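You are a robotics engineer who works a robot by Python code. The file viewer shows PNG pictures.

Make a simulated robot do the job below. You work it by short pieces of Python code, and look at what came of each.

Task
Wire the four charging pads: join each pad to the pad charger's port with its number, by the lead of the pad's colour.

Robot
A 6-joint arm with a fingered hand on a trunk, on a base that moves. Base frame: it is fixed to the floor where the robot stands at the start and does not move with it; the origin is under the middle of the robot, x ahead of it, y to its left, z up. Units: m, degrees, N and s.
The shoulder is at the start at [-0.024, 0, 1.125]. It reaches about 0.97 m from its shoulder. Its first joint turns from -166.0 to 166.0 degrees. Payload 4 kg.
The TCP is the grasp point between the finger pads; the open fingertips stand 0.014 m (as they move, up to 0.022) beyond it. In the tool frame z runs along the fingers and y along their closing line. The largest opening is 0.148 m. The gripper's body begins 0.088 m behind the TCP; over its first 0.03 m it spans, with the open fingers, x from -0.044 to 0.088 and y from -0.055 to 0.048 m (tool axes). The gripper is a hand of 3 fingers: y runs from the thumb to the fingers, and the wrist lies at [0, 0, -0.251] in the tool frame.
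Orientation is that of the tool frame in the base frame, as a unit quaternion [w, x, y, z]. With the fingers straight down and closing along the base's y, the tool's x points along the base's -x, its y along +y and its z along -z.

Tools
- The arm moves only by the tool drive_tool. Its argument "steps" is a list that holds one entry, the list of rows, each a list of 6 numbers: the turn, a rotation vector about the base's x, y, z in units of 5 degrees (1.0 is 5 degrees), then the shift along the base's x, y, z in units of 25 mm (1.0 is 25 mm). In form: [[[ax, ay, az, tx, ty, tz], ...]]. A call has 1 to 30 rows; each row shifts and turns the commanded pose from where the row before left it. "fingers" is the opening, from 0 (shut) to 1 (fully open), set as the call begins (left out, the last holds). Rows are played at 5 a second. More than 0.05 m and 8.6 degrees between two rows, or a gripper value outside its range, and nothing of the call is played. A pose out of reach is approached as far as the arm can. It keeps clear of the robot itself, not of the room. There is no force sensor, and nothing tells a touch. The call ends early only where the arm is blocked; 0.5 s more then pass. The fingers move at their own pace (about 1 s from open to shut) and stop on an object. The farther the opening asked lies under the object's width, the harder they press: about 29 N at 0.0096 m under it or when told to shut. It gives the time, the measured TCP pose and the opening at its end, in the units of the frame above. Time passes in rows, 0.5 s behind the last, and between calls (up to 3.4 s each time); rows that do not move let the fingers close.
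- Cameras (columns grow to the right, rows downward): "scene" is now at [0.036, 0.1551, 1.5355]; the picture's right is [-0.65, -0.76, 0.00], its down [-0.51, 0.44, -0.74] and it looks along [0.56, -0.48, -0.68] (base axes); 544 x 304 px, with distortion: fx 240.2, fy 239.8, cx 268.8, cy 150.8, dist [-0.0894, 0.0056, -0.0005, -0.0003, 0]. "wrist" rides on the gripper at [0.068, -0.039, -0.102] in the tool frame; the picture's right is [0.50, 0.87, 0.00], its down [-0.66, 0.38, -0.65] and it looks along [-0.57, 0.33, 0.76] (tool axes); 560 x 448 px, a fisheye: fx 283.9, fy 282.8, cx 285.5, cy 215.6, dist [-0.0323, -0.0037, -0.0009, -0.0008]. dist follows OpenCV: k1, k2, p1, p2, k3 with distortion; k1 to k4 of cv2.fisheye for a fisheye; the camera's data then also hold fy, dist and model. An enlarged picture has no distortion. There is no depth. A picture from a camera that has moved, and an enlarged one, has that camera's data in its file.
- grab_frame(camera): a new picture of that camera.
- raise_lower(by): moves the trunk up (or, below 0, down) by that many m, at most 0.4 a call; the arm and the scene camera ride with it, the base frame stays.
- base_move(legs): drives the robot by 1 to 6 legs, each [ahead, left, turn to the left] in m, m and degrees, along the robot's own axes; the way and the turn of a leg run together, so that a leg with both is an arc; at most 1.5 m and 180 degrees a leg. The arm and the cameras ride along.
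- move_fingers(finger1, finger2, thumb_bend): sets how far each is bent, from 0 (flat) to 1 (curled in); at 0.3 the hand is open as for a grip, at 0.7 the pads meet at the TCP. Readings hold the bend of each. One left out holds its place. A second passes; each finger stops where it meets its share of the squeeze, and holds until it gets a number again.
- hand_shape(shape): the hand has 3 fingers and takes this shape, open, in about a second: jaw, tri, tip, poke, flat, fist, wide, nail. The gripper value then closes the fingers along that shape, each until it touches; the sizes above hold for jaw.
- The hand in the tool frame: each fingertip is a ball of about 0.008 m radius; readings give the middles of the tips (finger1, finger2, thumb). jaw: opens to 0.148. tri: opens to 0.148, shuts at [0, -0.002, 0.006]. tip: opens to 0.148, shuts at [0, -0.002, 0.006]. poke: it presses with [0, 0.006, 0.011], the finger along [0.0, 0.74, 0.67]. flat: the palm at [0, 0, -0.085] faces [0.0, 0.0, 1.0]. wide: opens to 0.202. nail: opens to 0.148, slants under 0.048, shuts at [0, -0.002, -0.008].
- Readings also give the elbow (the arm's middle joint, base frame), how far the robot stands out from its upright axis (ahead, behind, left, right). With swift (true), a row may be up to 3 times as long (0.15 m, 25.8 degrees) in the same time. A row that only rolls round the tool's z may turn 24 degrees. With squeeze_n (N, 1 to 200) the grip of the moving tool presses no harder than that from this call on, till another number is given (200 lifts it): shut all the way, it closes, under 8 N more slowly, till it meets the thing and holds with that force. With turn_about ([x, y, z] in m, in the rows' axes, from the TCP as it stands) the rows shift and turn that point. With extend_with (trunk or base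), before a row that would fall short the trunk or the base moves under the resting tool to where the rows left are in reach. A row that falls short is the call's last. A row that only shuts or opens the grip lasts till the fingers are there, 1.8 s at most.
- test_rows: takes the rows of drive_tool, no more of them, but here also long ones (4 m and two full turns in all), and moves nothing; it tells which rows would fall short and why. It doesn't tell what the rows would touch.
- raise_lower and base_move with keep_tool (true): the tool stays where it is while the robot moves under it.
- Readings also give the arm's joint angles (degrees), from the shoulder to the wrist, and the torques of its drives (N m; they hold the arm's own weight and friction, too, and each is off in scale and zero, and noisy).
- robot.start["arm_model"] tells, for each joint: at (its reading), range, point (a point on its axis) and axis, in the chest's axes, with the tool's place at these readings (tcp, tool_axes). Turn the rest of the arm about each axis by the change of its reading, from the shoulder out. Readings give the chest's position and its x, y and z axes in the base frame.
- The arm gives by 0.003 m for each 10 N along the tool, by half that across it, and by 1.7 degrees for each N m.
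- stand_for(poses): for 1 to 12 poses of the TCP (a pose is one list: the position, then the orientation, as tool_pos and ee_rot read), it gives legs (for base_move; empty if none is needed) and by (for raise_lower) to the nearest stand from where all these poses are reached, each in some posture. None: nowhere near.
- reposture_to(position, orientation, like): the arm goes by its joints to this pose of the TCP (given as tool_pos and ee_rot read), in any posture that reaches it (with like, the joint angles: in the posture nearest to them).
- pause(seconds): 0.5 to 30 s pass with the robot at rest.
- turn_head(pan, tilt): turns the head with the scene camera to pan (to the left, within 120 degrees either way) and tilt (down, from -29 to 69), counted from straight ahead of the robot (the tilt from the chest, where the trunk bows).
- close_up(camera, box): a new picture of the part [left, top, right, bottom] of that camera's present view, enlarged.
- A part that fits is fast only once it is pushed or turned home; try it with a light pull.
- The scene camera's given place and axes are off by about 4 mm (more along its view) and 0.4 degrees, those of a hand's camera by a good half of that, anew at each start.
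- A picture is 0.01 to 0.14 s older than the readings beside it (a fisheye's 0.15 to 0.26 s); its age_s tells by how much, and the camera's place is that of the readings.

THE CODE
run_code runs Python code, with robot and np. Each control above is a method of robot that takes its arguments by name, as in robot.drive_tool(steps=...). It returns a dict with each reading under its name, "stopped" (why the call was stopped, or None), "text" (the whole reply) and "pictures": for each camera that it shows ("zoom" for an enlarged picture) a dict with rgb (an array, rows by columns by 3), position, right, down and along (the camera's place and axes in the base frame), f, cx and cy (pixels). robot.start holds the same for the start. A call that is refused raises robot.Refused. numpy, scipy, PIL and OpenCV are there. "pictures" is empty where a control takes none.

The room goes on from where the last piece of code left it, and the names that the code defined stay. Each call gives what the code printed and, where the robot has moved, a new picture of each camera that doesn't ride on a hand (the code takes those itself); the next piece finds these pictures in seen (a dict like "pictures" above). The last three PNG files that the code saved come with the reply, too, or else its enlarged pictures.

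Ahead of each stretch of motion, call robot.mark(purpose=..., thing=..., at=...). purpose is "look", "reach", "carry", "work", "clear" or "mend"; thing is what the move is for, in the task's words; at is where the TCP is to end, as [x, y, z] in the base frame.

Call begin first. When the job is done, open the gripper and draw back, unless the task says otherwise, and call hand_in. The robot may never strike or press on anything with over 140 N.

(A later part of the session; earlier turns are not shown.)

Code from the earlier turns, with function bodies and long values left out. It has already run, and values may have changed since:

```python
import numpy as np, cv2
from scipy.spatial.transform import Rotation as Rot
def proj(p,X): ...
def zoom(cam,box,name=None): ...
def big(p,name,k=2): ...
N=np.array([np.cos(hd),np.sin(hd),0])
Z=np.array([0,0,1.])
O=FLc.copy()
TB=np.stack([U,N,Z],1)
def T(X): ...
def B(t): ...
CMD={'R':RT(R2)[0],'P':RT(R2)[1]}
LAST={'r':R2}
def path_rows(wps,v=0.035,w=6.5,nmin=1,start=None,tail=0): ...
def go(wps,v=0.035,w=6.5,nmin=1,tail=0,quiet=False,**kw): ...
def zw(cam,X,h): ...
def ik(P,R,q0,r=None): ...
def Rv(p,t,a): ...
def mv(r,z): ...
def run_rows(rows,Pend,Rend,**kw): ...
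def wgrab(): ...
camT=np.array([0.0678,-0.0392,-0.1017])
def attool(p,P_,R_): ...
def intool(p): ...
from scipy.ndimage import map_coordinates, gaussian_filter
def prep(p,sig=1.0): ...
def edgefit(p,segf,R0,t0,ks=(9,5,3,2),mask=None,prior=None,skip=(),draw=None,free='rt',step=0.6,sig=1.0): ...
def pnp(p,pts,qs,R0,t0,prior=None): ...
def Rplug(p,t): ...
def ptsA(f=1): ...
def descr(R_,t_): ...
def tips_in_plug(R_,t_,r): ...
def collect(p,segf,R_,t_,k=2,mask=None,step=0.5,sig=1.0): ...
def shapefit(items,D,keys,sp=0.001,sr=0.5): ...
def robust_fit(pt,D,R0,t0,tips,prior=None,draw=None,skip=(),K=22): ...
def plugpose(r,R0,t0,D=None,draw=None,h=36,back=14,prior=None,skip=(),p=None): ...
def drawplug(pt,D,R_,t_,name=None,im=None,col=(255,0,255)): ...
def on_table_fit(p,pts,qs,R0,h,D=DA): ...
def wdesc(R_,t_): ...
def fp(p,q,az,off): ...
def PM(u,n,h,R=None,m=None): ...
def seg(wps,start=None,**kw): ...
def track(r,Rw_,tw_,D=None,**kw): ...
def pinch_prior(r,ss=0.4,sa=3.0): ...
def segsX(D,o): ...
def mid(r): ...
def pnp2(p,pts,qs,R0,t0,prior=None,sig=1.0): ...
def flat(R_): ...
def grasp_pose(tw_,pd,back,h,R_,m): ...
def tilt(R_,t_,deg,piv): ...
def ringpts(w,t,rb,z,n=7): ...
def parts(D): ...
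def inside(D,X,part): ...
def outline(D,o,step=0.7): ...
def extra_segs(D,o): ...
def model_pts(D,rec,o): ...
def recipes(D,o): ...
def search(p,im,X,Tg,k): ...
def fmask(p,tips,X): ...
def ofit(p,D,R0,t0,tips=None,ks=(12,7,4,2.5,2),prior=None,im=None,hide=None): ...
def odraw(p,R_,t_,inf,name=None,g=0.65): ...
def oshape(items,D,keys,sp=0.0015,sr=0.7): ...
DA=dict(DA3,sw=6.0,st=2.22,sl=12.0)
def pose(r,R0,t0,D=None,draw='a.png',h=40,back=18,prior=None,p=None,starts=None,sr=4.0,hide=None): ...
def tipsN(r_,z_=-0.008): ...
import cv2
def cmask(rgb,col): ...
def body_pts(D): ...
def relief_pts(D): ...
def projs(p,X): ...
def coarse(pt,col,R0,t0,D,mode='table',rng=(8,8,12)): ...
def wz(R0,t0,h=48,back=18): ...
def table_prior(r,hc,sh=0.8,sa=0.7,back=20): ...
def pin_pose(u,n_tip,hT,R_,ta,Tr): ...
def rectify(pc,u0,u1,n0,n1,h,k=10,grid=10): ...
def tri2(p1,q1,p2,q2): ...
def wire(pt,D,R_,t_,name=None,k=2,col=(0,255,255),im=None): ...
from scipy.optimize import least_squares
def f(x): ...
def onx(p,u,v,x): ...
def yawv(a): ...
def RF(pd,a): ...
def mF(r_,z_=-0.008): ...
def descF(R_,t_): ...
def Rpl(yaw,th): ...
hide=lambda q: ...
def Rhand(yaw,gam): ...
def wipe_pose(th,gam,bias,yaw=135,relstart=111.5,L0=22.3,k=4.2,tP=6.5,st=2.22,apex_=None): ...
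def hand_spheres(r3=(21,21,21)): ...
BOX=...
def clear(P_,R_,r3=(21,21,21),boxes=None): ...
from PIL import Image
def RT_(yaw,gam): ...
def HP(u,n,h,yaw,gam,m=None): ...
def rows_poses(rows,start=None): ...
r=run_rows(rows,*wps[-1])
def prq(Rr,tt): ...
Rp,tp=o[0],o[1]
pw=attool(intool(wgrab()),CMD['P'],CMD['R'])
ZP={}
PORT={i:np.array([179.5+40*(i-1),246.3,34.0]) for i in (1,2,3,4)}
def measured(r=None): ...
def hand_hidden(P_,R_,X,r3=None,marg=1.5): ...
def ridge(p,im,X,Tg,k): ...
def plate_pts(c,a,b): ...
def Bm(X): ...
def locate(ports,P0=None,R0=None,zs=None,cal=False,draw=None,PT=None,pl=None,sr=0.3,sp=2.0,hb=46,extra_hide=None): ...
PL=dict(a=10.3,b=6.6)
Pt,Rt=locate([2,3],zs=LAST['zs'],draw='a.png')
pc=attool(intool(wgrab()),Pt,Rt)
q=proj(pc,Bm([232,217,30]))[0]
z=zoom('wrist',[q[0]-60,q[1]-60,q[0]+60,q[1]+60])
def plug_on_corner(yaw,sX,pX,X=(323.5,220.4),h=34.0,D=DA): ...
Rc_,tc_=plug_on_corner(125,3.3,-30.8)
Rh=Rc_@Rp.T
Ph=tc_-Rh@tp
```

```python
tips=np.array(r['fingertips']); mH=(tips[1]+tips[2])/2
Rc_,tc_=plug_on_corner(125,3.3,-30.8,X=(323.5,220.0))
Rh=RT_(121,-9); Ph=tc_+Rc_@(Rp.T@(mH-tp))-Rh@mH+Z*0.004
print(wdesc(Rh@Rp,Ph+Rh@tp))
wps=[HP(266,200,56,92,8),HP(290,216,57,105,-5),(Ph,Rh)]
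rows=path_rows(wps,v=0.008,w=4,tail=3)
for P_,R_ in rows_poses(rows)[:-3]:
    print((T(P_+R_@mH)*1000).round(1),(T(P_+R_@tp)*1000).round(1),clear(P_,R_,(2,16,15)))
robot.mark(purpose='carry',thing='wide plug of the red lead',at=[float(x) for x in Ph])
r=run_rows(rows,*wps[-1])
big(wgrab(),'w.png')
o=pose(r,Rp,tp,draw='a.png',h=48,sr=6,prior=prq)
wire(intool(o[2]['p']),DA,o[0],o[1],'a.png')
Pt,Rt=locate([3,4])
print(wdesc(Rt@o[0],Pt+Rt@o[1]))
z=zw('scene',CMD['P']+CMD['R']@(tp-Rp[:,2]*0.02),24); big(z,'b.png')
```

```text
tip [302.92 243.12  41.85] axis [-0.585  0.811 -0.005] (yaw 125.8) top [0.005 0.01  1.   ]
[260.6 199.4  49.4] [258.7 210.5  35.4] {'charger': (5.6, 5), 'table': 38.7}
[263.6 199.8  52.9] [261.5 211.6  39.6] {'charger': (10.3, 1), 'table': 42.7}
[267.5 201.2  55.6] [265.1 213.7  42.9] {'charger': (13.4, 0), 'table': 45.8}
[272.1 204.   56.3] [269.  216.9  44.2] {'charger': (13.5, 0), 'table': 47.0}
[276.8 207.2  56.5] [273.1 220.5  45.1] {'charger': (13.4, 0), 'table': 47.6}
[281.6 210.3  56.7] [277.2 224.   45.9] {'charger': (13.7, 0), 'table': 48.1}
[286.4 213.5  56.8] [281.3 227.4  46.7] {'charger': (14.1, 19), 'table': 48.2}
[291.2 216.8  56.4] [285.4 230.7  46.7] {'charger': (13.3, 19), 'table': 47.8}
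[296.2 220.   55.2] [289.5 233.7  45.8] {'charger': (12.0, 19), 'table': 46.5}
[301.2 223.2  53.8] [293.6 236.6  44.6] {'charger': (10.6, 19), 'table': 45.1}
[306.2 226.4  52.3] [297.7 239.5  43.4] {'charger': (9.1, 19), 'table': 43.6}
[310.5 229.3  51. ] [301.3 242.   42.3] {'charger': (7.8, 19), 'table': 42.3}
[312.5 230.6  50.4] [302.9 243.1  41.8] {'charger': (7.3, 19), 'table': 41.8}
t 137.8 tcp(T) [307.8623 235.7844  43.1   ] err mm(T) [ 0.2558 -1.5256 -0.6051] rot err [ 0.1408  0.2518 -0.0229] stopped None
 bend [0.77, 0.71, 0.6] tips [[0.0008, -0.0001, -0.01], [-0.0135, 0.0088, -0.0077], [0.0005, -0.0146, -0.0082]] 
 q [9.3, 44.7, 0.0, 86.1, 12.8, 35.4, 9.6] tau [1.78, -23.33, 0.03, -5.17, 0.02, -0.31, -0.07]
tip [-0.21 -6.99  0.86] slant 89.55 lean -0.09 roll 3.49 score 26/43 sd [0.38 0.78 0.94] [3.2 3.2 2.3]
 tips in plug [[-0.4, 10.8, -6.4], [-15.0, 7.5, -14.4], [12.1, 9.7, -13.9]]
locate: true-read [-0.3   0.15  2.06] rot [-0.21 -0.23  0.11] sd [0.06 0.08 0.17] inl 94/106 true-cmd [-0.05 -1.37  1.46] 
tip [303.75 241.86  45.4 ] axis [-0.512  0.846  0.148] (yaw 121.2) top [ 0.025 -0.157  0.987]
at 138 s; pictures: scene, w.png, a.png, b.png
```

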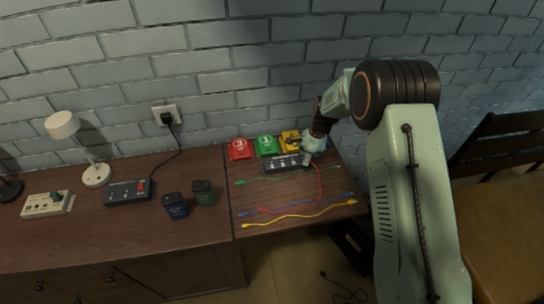

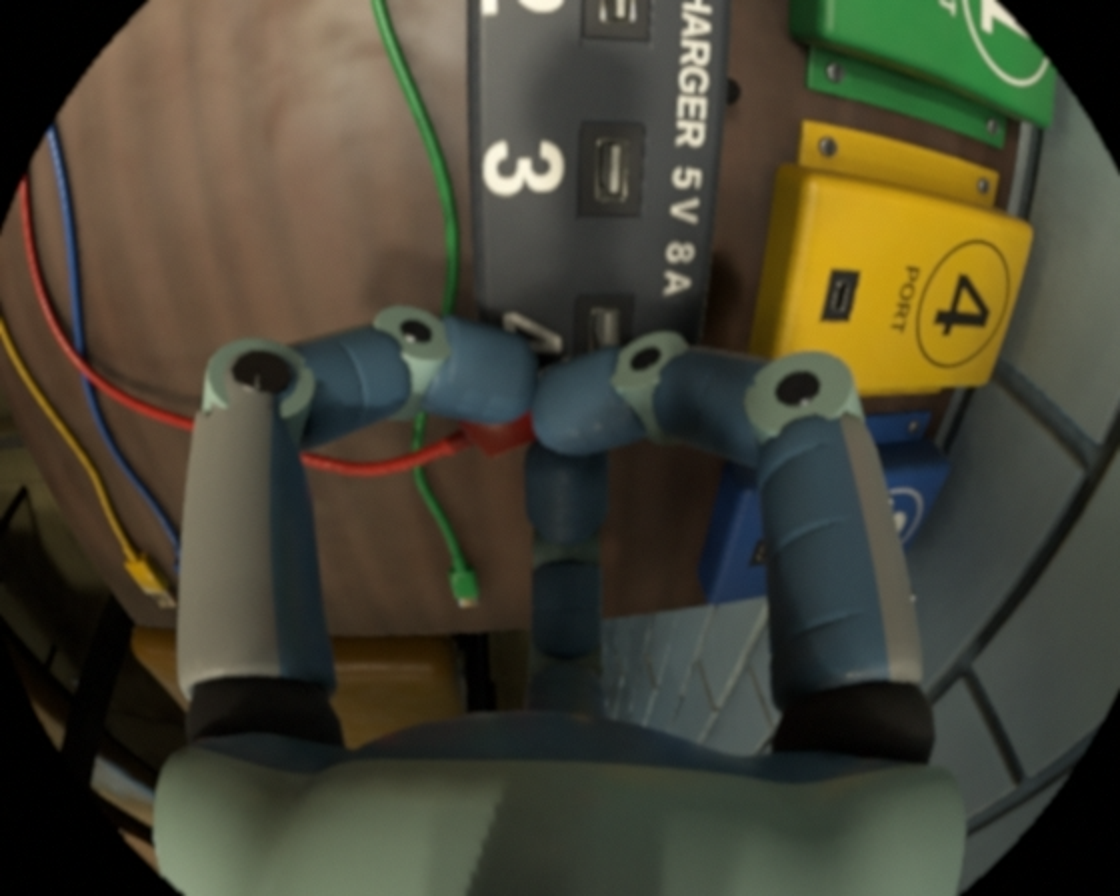

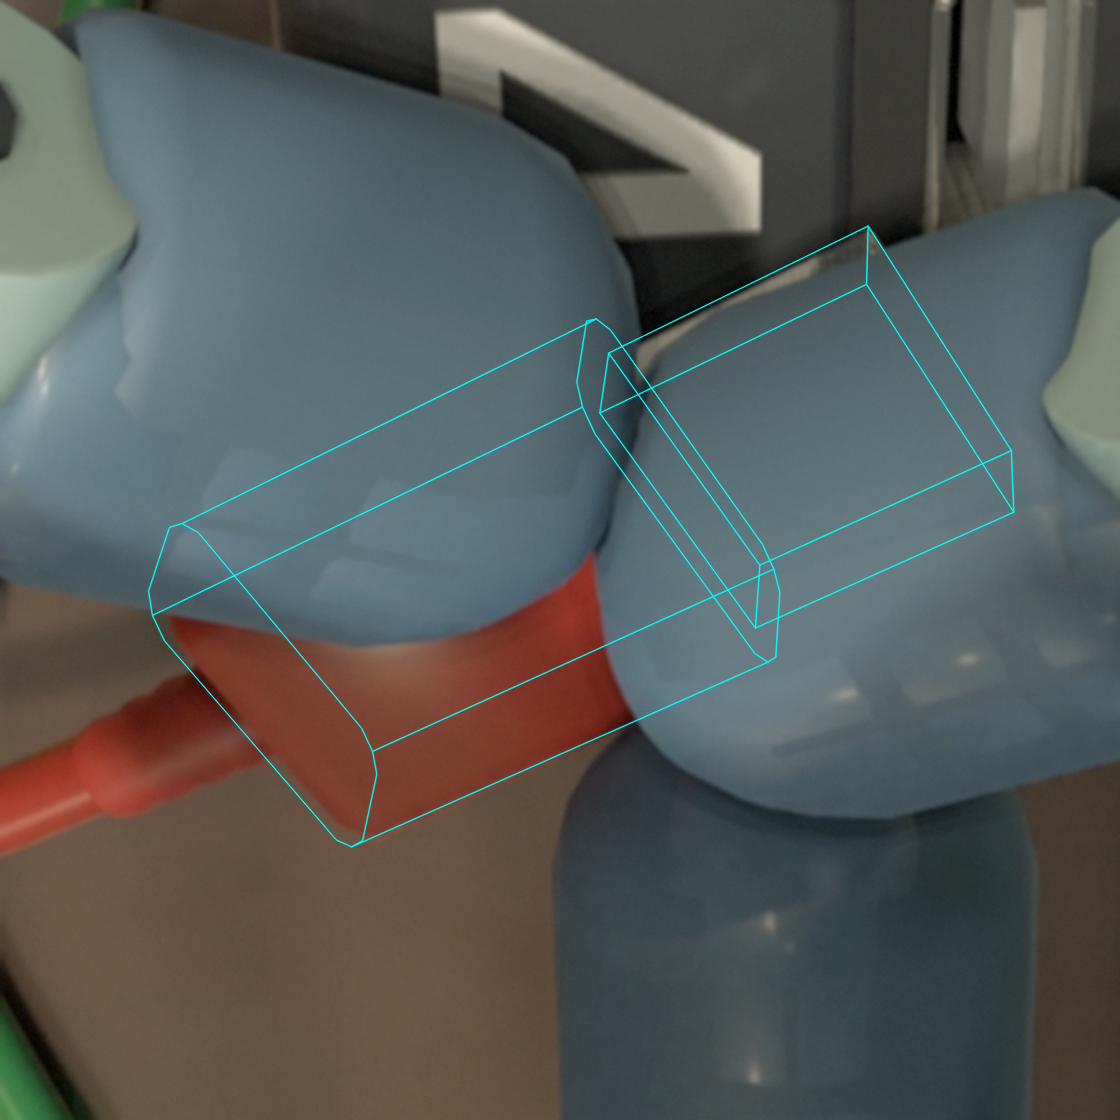

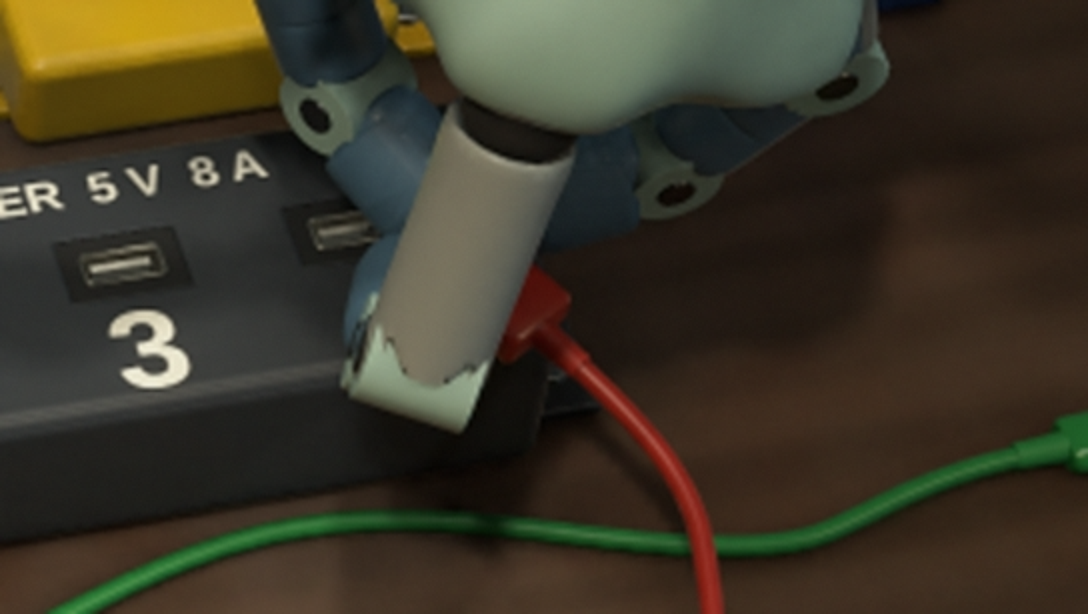

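```python
Rp,tp=o[0],o[1]
tips=np.array(r['fingertips']); mH=(tips[1]+tips[2])/2
H0=T(CMD['P']+CMD['R']@mH)*1000; print(H0)
H1=H0+np.array([0.7,3.3,-6.3])
w1=HP(H0[0]+0.7,H0[1]+3.3,H0[2]-3,122,-11); w2=HP(*H1,123,-18)
robot.mark(purpose='carry',thing='wide plug of the red lead',at=[float(x) for x in w2[0]])
r=go([w1,w2],v=0.003,w=4,tail=0)
mO=mv(0.022,-0.008)
d=yawv(123)@TB
H2=H1+d*(-11)+np.array([0,0,1.0])
w3=HP(*(H1+d*(-3.3)+np.array([0,0,0.3])),123,-22,m=mO); w4=HP(*H2,123,-40,m=mO)
rows,end=seg([([w3],0.004,1),([w4],0.006,2)],w=6)
robot.mark(purpose='reach',thing='wide plug of the red lead',at=[float(x) for x in w4[0]])
r=run_rows(rows,*end,fingers=0.19,squeeze_n=8)
big(wgrab(),'w.png')
Pt,Rt=locate([3,4])
Rc_,tc_=plug_on_corner(123,3.3,-31.8,X=(323.5,220.0))
o=pose(r,Rt.T@Rc_,Rt.T@(tc_-Pt),draw='a.png',h=52,sr=6)
wire(intool(o[2]['p']),DA,o[0],o[1],'a.png')
print(wdesc(Rt@o[0],Pt+Rt@o[1]))
```

```text
[312.4811 230.6311  50.4498]
t 139.3 tcp(T) [307.9999 238.7544  39.9   ] err mm(T) [ 0.4431 -2.4813  1.1236] rot err [ 0.3569  0.0622 -0.2651] stopped None
 bend [0.78, 0.71, 0.6] tips [[0.0005, -0.0004, -0.0098], [-0.0135, 0.0088, -0.0077], [0.0005, -0.0146, -0.0082]] 
 q [11.9, 43.7, 0.0, 91.7, 32.1, 27.5, -12.0] tau [2.61, -19.79, 0.42, -3.71, -0.06, -0.26, -0.12]
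t 141.2 tcp(T) [313.6854 235.8916  46.8   ] err mm(T) [ 1.9033 -0.1938  0.7079] rot err [0.0775 0.1684 0.0169] stopped None
 bend [0.68, 0.67, 0.56] tips [[0.0189, 0.0111, -0.0072], [-0.0189, 0.0106, -0.0083], [0.0001, -0.0218, -0.0086]] 
 q [19.1, 43.4, 0.0, 103.9, 94.0, 32.9, -77.8] tau [2.49, -20.56, 0.18, -4.56, 0.12, 0.36, 0.01]
locate: true-read [-1.57 -0.81  0.57] rot [-0.5   0.09  0.05] sd [0.07 0.11 0.13] inl 97/128 true-cmd [ 0.33 -1.    1.28] 
tip [-3.44 -5.69 14.95] slant 45.51 lean 0.42 roll 3.62 score 28/144 sd [0.24 0.16 0.42] [0.9 1.1 1. ]
 tips in plug [[-5.3, 26.9, -3.9], [-22.5, 3.4, -28.1], [14.9, 6.2, -28.4]]
tip [301.58 244.85  39.55] axis [-0.538  0.839 -0.082] (yaw 122.7) top [-0.091  0.039  0.995]
at 141 s; pictures: scene, w.png, a.png
```

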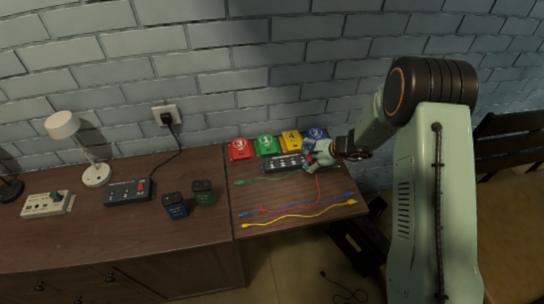

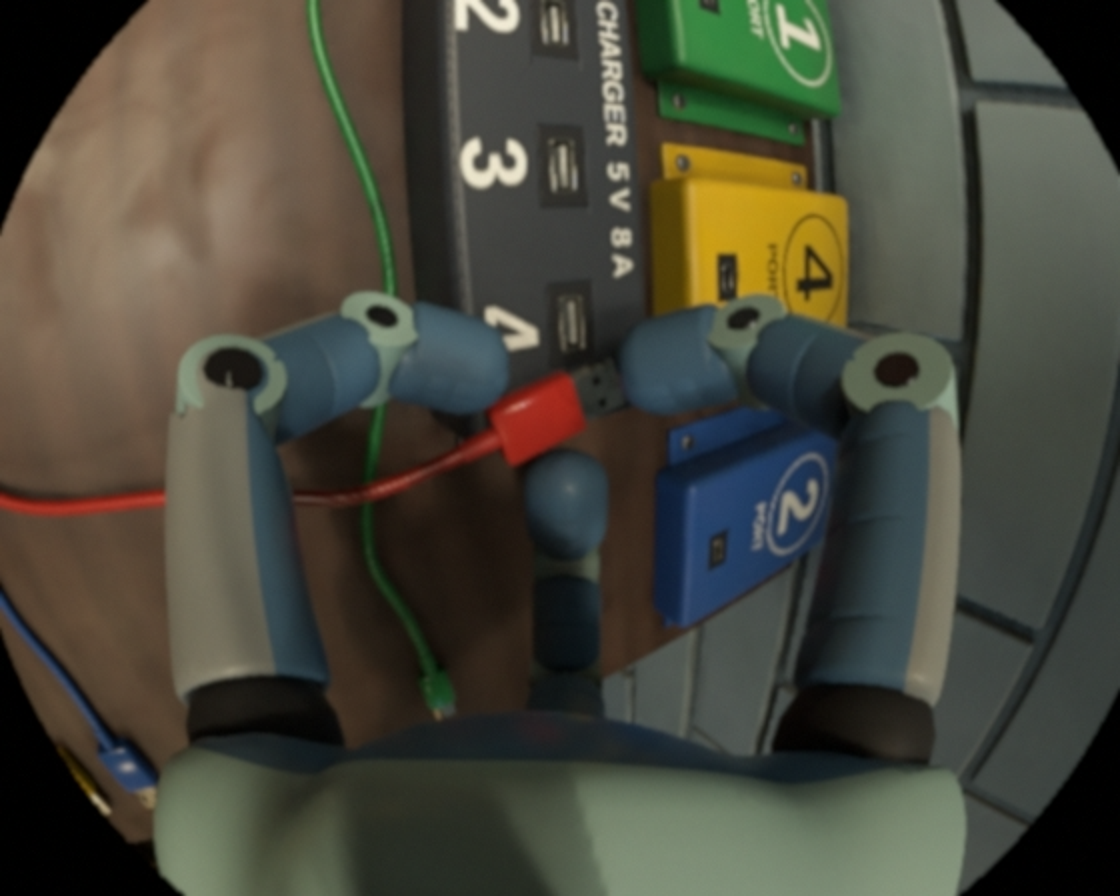

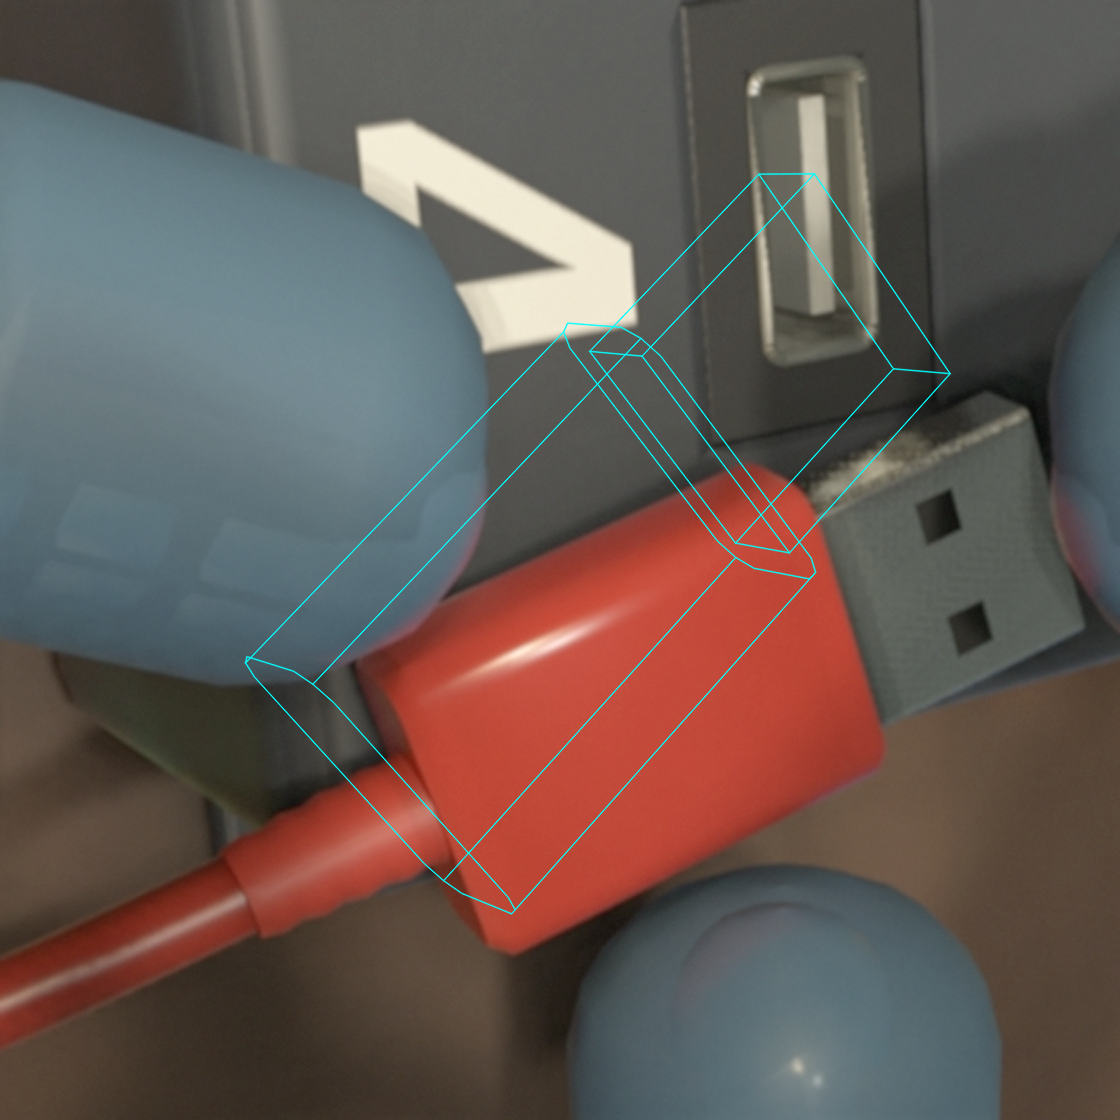

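```python
def flat_prior(Pt,Rt,hc,sh=0.5,sa=1.0):
    def pr(Rr,tt):
        Rw_=Rt@Rr; c=T(Pt+Rt@(tt-Rr[:,2]*0.02))*1000
        return [(c[2]-hc)/sh,np.degrees(Rw_[2,0])/sa,np.degrees(Rw_[2,2])/sa]
    return pr
p=o[2]['p']; pt=intool(p)
pts=[[6,2.22,0],[-6,2.22,0],[-7.0,3.2,-32.6],[0,0,-41.9]]
qs=np.array([[1030,410],[1085,625],[510,955],[245,895]])/2
Rc_,tc_=plug_on_corner(100,3.3,-31.8,X=(323.5,220.0))
pr=flat_prior(Pt,Rt,37.93,1.0,2.0)
R1,t1=pnp2(pt,pts,qs,Rt.T@Rc_,Rt.T@(tc_-Pt),prior=pr,sig=2)
o=pose(r,R1,t1,p=p,draw='a.png',sr=6,prior=pr)
Rw_,tw_=Rt@o[0],Pt+Rt@o[1]
print(wdesc(Rw_,tw_))
for p_ in (-12,-20,-28,-33): print(p_,(T(tw_+Rw_[:,2]*p_/1000)*1000).round(1))
q=proj(intool(wgrab()),o[1]-o[0][:,2]*0.02)[0]; z=zoom('wrist',[q[0]-70,q[1]-70,q[0]+70,q[1]+70])
Image.fromarray(rectify(attool(intool(z),Pt,Rt),290,345,200,272,34,k=14,grid=5)).save('b.png')
```

```text
pnp res [-0.6 -0.7 -0.8  1.   0.2 -0.1  0.9 -0.3]
tip [10.88 -7.47 12.24] slant 58.21 lean 18.05 roll 2.57 score 111/149 sd [0.18 0.08 0.21] [0.5 0.7 0.5]
 tips in plug [[9.7, 24.6, -1.4], [-15.9, 7.0, -22.9], [19.7, 9.0, -34.4]]
tip [313.8  252.37  42.66] axis [-0.253  0.959  0.13 ] (yaw 104.8) top [ 0.039 -0.124  0.992]
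-12 [316.8 240.9  41.1]
-20 [318.9 233.2  40.1]
-28 [320.9 225.5  39. ]
-33 [322.2 220.7  38.4]
at 141 s; pictures: a.png, b.png
```

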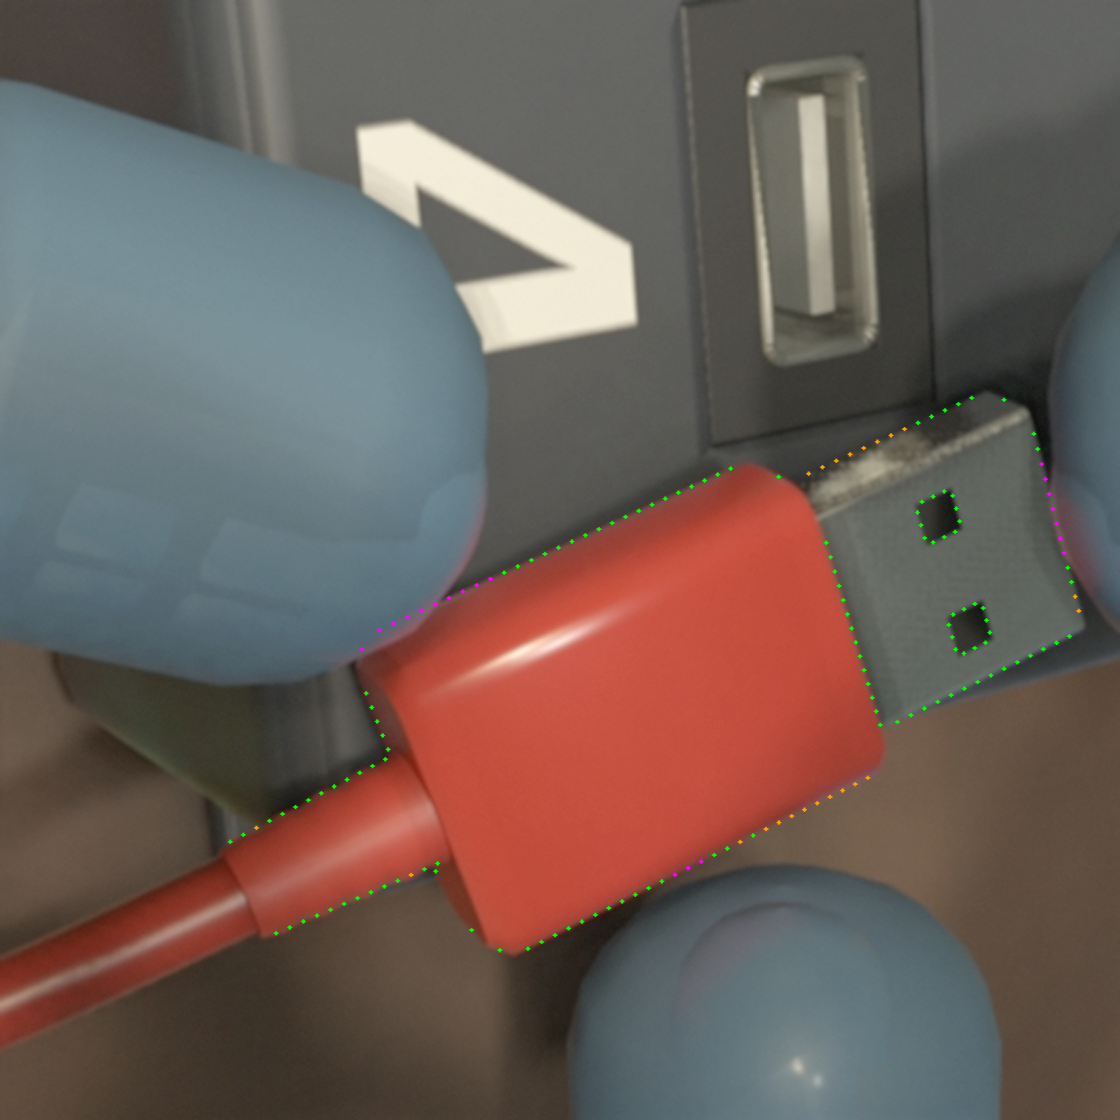

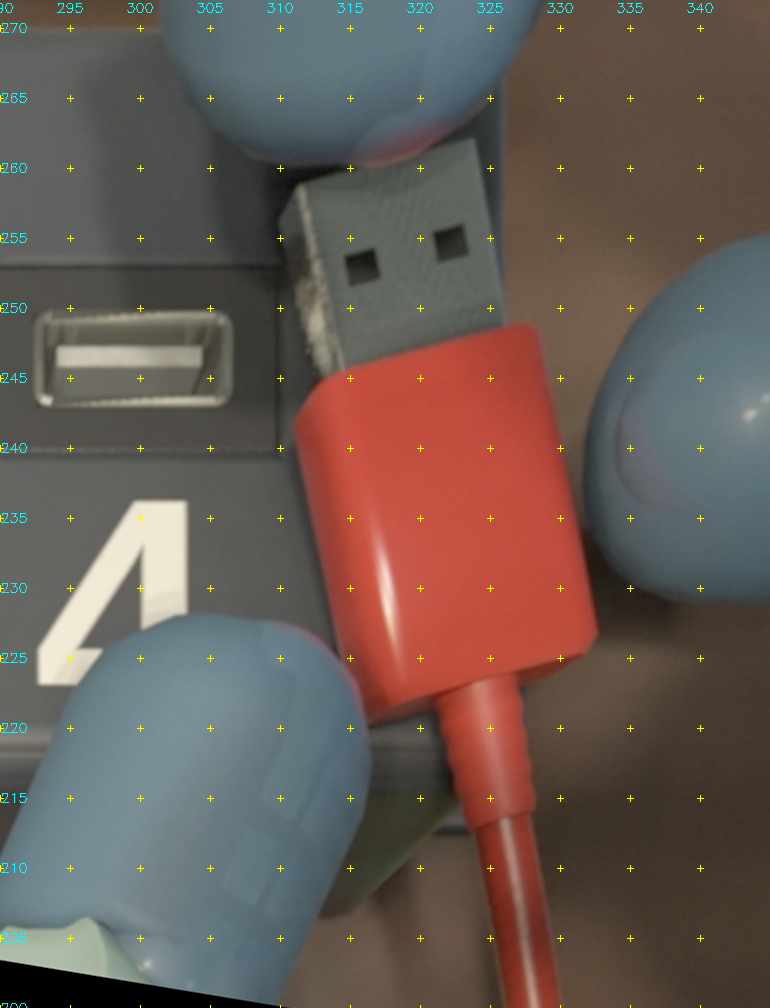

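```python
RwP,twP=Rw_.copy(),tw_.copy()
def grip_pose(Rw_,tw_,slant,roll,p_,t_,r_=18.4,yawoff=0):
    """config T; roll>0 lifts the thumb's side"""
    R_=Rv(Rw_[:,2],Rw_[:,1],slant)
    R_=Rot.from_rotvec(Rw_[:,2]*np.radians(roll)).as_matrix()@R_
    R_=Rot.from_rotvec(Rw_[:,1]*np.radians(yawoff)).as_matrix()@R_
    M=tw_+Rw_@np.array([0,t_,p_])/1000
    return M-R_@mv(r_/1000,-0.008),R_
BOX['charger']=([153.5,217,0],[326.5,269,34.0],3)
qn=np.array(r['joint angles'])
for slant in (45,35,25,19):
  for roll,t_ in ((8,2.2),(12,1.2)):
    P_,R_=grip_pose(RwP,twP,slant,roll,-27.5,t_)
    X=((P_+tipsN(0.0184)@R_.T)-twP)@RwP*1000
    print(slant,roll,X.round(1).tolist(),clear(P_,R_,(13.5,18.4,18.4)),clear(P_,R_,(20.5,)*3),ik(P_,R_,qn)[0],(T(P_-R_[:,2]*0.251)*1000).round())
print(robot.start['arm_model'])
```

```text
45 8 [[-2.7, 21.5, -8.0], [-15.8, -0.0, -27.5], [15.8, 4.4, -27.5]] {'charger': (1.0, 38), 'table': 22.5} {'charger': (0.4, 38), 'table': 21.5} [ 20.   46.3   0.  111.5 126.9  44.7 -92.5] [394.  52. 195.]
45 12 [[-4.1, 20.3, -8.0], [-15.6, -2.1, -27.5], [15.6, 4.5, -27.5]] {'charger': (1.1, 38), 'table': 19.3} {'charger': (0.6, 38), 'table': 18.1} [ 21.1  47.2   0.  109.8 121.5  46.1 -86. ] [405.  55. 192.]
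35 8 [[-3.1, 24.6, -11.7], [-15.8, -0.0, -27.5], [15.8, 4.4, -27.5]] {'charger': (0.7, 39), 'table': 20.3} {'charger': (0.3, 38), 'table': 19.1} [  21.    50.3    0.   113.6  134.4   58.2 -101.3] [395.  27. 160.]
35 12 [[-4.7, 23.3, -11.7], [-15.6, -2.1, -27.5], [15.6, 4.5, -27.5]] {'charger': (1.1, 38), 'table': 17.0} {'charger': (0.5, 38), 'table': 15.7} [ 22.   51.1   0.  112.1 130.5  58.7 -95.9] [405.  30. 157.]
25 8 [[-3.5, 27.0, -15.8], [-15.8, -0.0, -27.5], [15.8, 4.4, -27.5]] {'charger': (0.2, 39), 'table': 14.3} {'charger': (-0.3, 39), 'table': 13.0} [  21.6   55.6    0.   113.6  138.5   71.7 -106.5] [395.   9. 122.]
25 12 [[-5.2, 25.7, -15.8], [-15.6, -2.1, -27.5], [15.6, 4.5, -27.5]] {'charger': (0.6, 39), 'table': 10.0} {'charger': (0.2, 39), 'table': 8.6} [  22.4   56.1    0.   112.5  135.9   71.9 -101.8] [402.  11. 120.]
19 8 [[-3.6, 28.0, -18.5], [-15.8, -0.0, -27.5], [15.8, 4.4, -27.5]] {'charger': (-0.2, 39), 'table': 10.1} {'charger': (-0.7, 39), 'table': 8.8} [  21.7   59.1    0.   112.8  140.2   79.6 -108.6] [393.   1.  98.]
19 12 [[-5.4, 26.7, -18.5], [-15.6, -2.1, -27.5], [15.6, 4.5, -27.5]] {'charger': (0.3, 39), 'table': 5.8} {'charger': (-0.2, 39), 'table': 4.4} [  22.3   59.5    0.   111.8  138.3   79.6 -104.2] [399.   2.  96.]
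{'at': [15.44, 4.83, 0.0, 110.07, 2.39, 57.79, -106.58], 'range': [[-164.0, 164.0], [-84.0, 118.0], [0.0, 0.0], [2.0, 147.0], [-164.0, 164.0], [-115.0, 115.0], [-172.0, 172.0]], 'point': [[0.03, 0.0, -0.1675], [0.03, 0.0, 0.0], [0.0391, -0.0025, 0.1119], [0.0969, -0.0185, 0.3699], [0.209, -0.0494, 0.3578], [0.4145, -0.1062, 0.2589], [0.4238, -0.1062, 0.1895]], 'axis': [[0.0, 0.0, -1.0], [0.2662, 0.9639, 0.0], [0.0, 0.0, 0.0], [0.2662, 0.9639, 0.0], [0.8743, -0.2414, -0.421], [0.2828, 0.9584, 0.0378], [0.1324, 0.0, -0.9912]], 'slides': [False, False, False, False, False, False, False], 'tcp': [0.4477, -0.1062, 0.0104], 'tool_axes': [[-0.9912, -0.0001, -0.1324], [-0.0001, 1.0, 0.0], [0.1324, 0.0, -0.9912]]}
at 141 s; pictures: none, as the robot has not moved
```

```python
def plug_gap(X,D=DA):
    """distance (mm) from points in plug axes to the plug's body and shell"""
    X=np.atleast_2d(X)
    a=np.maximum(0,np.abs(X[:,0])-(D['bw']-D['rb']));b=np.maximum(0,np.abs(X[:,1])-(D['bt']-D['rb']))
    c=np.maximum(0,np.abs(X[:,2]+D['sl']+D['bl']/2)-D['bl']/2)
    d1=np.hypot(np.maximum(0,np.hypot(a,b)-D['rb']),c)
    d2=np.linalg.norm(np.maximum(0,np.abs(X-[0,0,-D['sl']/2])-[D['sw'],D['st'],D['sl']/2]),axis=1)
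    return np.minimum(d1,d2)
def check(rows,Rw_,tw_,r_,off=np.zeros(3),D=DA,start=None):
    for P_,R_ in rows_poses(rows,start):
        P_=P_+off; X=((P_+tipsN(r_/1000)@R_.T)-tw_)@Rw_*1000
        print(X.round(1).tolist(),(plug_gap(X,D)-8.5).round(1),clear(P_,R_,(r_,)*3))
off=Pt-CMD['P']
Pa,Ra=grip_pose(RwP,twP,50,3,-28.5,6.5,r_=23.5)
Pb,Rb=grip_pose(RwP,twP,38,10,-28.2,3.3,r_=23.5)
wps=[(Pa-off,Ra),(Pb-off,Rb)]
rows=path_rows(wps,v=0.004,w=6,tail=2)
check(rows,RwP,twP,23.5,off)
robot.mark(purpose='reach',thing='wide plug of the red lead',at=[float(x) for x in Pb])
r=run_rows(rows,*wps[-1],fingers=0.21)
big(wgrab(),'w.png')
Pt,Rt=locate([3,4])
o=pose(r,Rt.T@RwP,Rt.T@(twP-Pt),draw='a.png',h=52,sr=6)
print(wdesc(Rt@o[0],Pt+Rt@o[1]))
print(clear(Pt,Rt,(23.5,)*3))
```

```text
[[9.0, 26.5, -0.7], [-18.1, 6.3, -23.4], [21.0, 7.8, -34.7]] [16.   2.6  6. ] {'charger': (5.0, 38), 'table': 34.6}
[[6.4, 27.2, -0.7], [-18.8, 6.2, -24.8], [21.0, 7.6, -33.3]] [16.5  3.3  5.8] {'charger': (4.5, 38), 'table': 33.7}
[[3.4, 28.0, -0.9], [-19.5, 5.9, -26.3], [20.8, 7.6, -31.5]] [17.3  3.9  5.7] {'charger': (4.1, 38), 'table': 32.5}
[[0.6, 28.7, -1.3], [-20.0, 5.5, -27.7], [20.6, 7.5, -29.7]] [18.   4.3  5.4] {'charger': (4.0, 38), 'table': 31.1}
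[[-1.6, 29.5, -2.4], [-20.3, 4.3, -28.4], [20.3, 7.4, -28.7]] [18.7  4.3  5.1] {'charger': (3.8, 38), 'table': 28.5}
[[-3.1, 30.1, -4.1], [-20.3, 2.4, -28.5], [20.2, 7.2, -28.4]] [18.8  4.   4.9] {'charger': (3.6, 38), 'table': 24.9}
[[-4.3, 30.5, -5.7], [-20.1, 0.6, -28.3], [20.1, 6.9, -28.2]] [18.8  3.9  4.7] {'charger': (3.4, 38), 'table': 21.5}
[[-4.8, 30.7, -6.5], [-20.0, -0.2, -28.2], [20.0, 6.8, -28.2]] [18.8  3.8  4.7] {'charger': (3.3, 38), 'table': 20.0}
[[-4.8, 30.7, -6.5], [-20.0, -0.2, -28.2], [20.0, 6.8, -28.2]] [18.8  3.8  4.7] {'charger': (3.3, 38), 'table': 20.0}
[[-4.8, 30.7, -6.5], [-20.0, -0.2, -28.2], [20.0, 6.8, -28.2]] [18.8  3.8  4.7] {'charger': (3.3, 38), 'table': 20.0}
t 143.3 tcp(T) [318.8787 237.3748  46.    ] err mm(T) [ 0.6743 -1.2011 -0.9725] rot err [ 0.2468  0.1266 -0.0302] stopped None
 bend [0.67, 0.67, 0.55] tips [[0.0197, 0.0115, -0.0082], [-0.0197, 0.0111, -0.0081], [-0.0007, -0.0233, -0.0077]] 
 q [21.4, 49.0, 0.0, 112.5, 130.1, 54.4, -96.1] tau [2.07, -20.59, 0.75, -2.55, 0.05, 0.75, -0.1]
locate: true-read [-0.26  0.4   2.02] rot [-0.29  0.11  0.16] sd [0.07 0.18 0.18] inl 90/118 true-cmd [ 0.41 -0.8   1.04] 
tip [ 0.22 -3.32 15.54] slant 38.85 lean -0.31 roll 10.34 score 137/163 sd [0.11 0.07 0.17] [0.4 0.4 0.5]
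 tips in plug [[-5.3, 29.6, -6.3], [-19.4, -0.2, -27.8], [19.4, 6.0, -27.8]]
tip [313.72 252.05  43.06] axis [-0.257  0.955  0.146] (yaw 105.0) top [ 0.042 -0.139  0.989]
{'charger': (3.1, 38), 'table': 19.6}
at 143 s; pictures: scene, w.png, a.png
```

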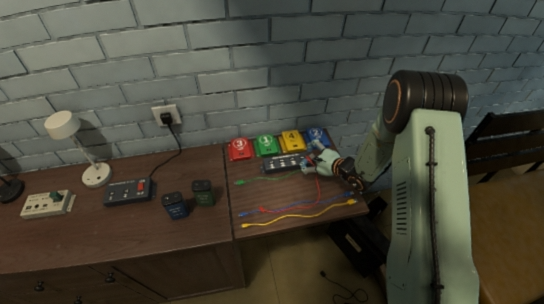

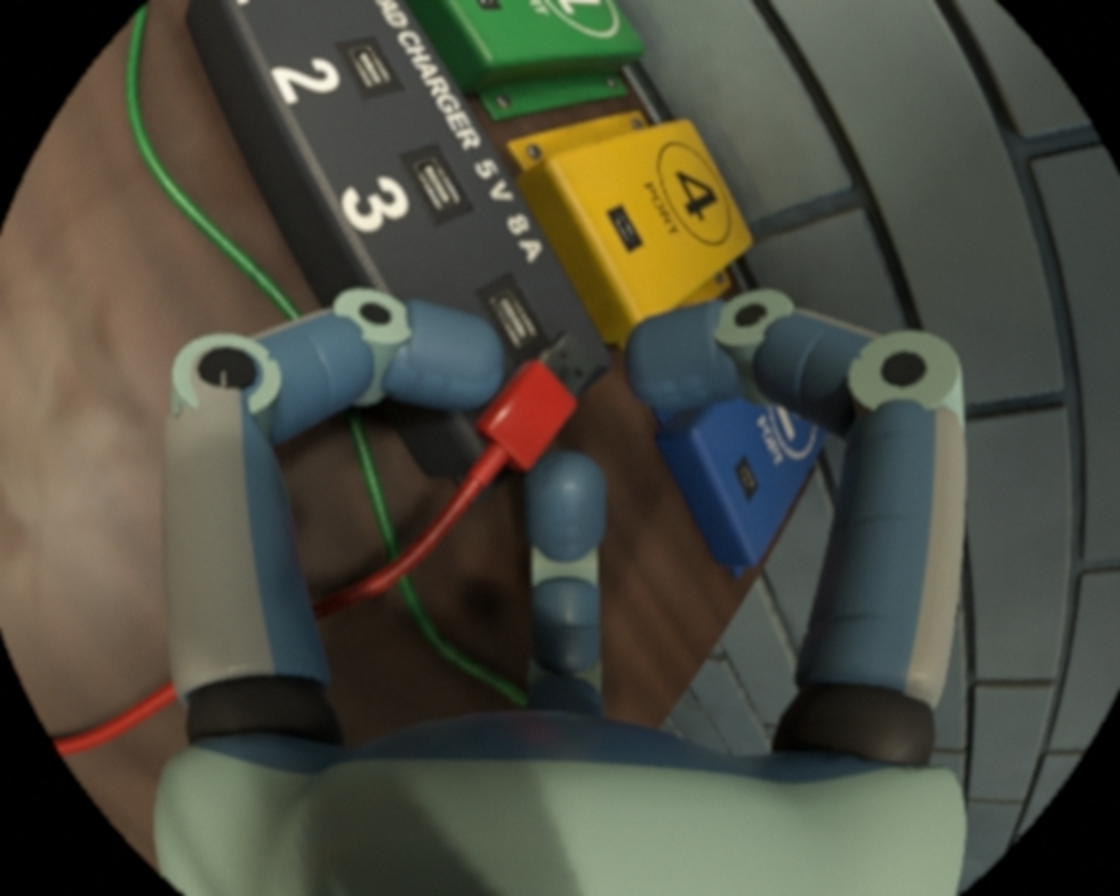

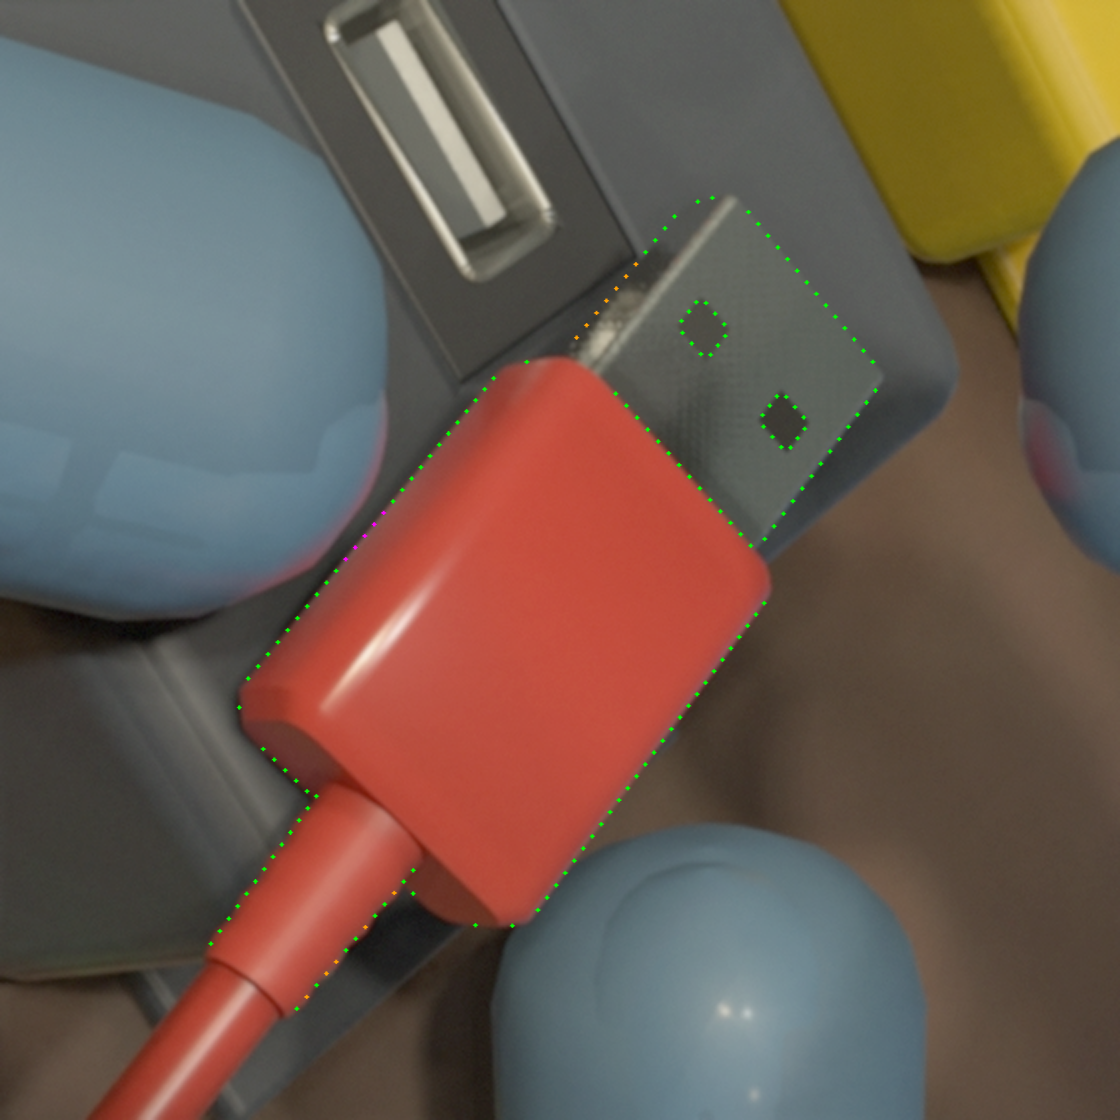

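```python
RwP,twP=Rt@o[0],Pt+Rt@o[1]
dP=RwP@np.array([0,-2.9,-0.8])/1000
r=go([(CMD['P']+dP,CMD['R'])],nmin=1,tail=0,fingers=0.185)
r=go([(CMD['P'],CMD['R'])],tail=3,fingers=0.03,squeeze_n=7)
Pt,Rt=locate([3,4])
o=pose(r,Rt.T@RwP,Rt.T@(twP-Pt),draw='a.png',h=52,sr=6)
print(wdesc(Rt@o[0],Pt+Rt@o[1]))
```

```text
t 144.0 tcp(T) [318.9688 238.448   44.2   ] err mm(T) [0.68   0.2321 0.213 ] rot err [ 0.2468  0.1266 -0.0302] stopped None
 bend [0.7, 0.7, 0.56] tips [[0.0174, 0.0099, -0.0091], [-0.017, 0.0105, -0.0107], [0.0004, -0.0207, -0.0093]] 
 q [21.4, 49.5, 0.0, 112.3, 130.2, 54.5, -96.3] tau [2.13, -20.24, 0.84, -2.83, 0.13, 0.59, -0.09]
t 145.4 tcp(T) [318.8732 238.4188  44.    ] err mm(T) [0.5844 0.2029 0.013 ] rot err [ 0.1309 -0.112  -0.0031] stopped None
 bend [0.75, 0.72, 0.59] tips [[0.0079, 0.0053, -0.0117], [-0.0131, 0.0092, -0.0089], [-0.0001, -0.0148, -0.0085]] 
 q [21.4, 49.5, 0.0, 112.3, 130.3, 54.5, -96.3] tau [2.2, -21.35, 0.58, -3.41, 0.15, 0.72, -0.05]
locate: true-read [-0.33 -0.73  1.11] rot [-0.35  0.2   0.05] sd [0.06 0.17 0.17] inl 84/116 true-cmd [ 0.26 -0.53  1.13] 
tip [ 3.35 -7.15 16.03] slant 38.63 lean 1.83 roll 10.61 score 38/84 sd [0.22 0.15 0.43] [0.8 1.  1.1]
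 tips in plug [[-1.5, 19.2, -20.3], [-12.7, 2.4, -27.8], [14.2, 6.6, -28.8]]
tip [316.51 255.26  42.54] axis [-0.221  0.966  0.131] (yaw 102.9) top [ 0.032 -0.128  0.991]
at 145 s; pictures: scene, a.png
```

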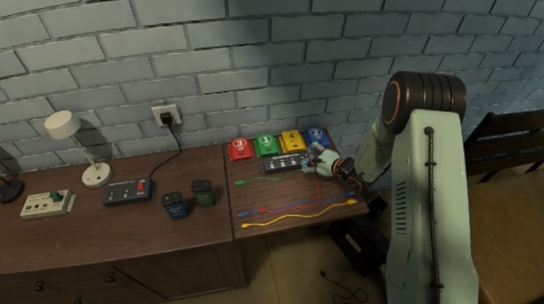

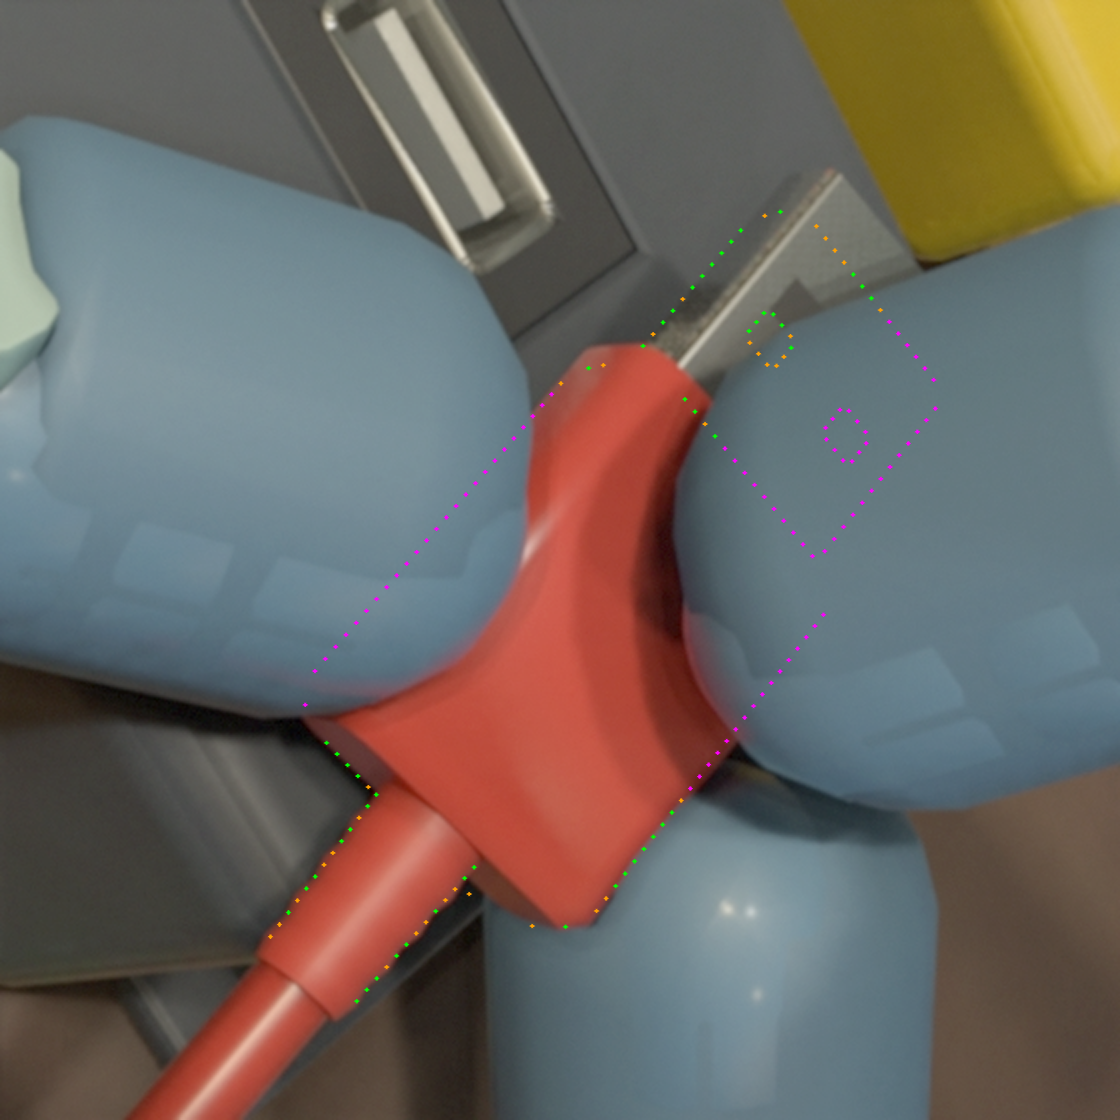

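```python
p=o[2]['p']; pt=intool(p)
pts=[[6,2.22,0],[6,2.22,-12],[-7.0,3.2,-32.6],[0,0,-41.9]]
qs=np.array([[836,172],[680,368],[583,927],[297,985]])/2
R1,t1=pnp2(pt,pts,qs,o[0],o[1],sig=2)
print(descr(R1,t1))
o=pose(r,R1,t1,p=p,draw='a.png',sr=6)
print(wdesc(Rt@o[0],Pt+Rt@o[1]))
wire(pt,DA,o[0],o[1],'b.png')
z=zw('scene',Pt+Rt@(o[1]-o[0][:,2]*0.02),20); big(z,'c.png')
print(robot.grab_frame(camera='wrist')['text'])
```

```text
pnp res [ 0.5  0.3 -0.8 -0.8 -0.6  0.7  0.9 -0.3]
tip [  0.39 -10.41  12.35] slant 42.95 lean -0.65 roll 6.77
tip [  2.45 -10.5   13.06] slant 43.64 lean 1.64 roll -6.46 score 34/80 sd [0.21 0.14 0.29] [0.9 1.  1.1]
 tips in plug [[3.1, 16.1, -18.7], [-12.5, 4.1, -27.4], [14.5, 0.2, -28.4]]
tip [316.66 254.41  47.02] axis [-0.205  0.955  0.217] (yaw 102.1) top [ 0.337 -0.139  0.931]
taken
at 145 s; pictures: a.png, b.png, c.png
```

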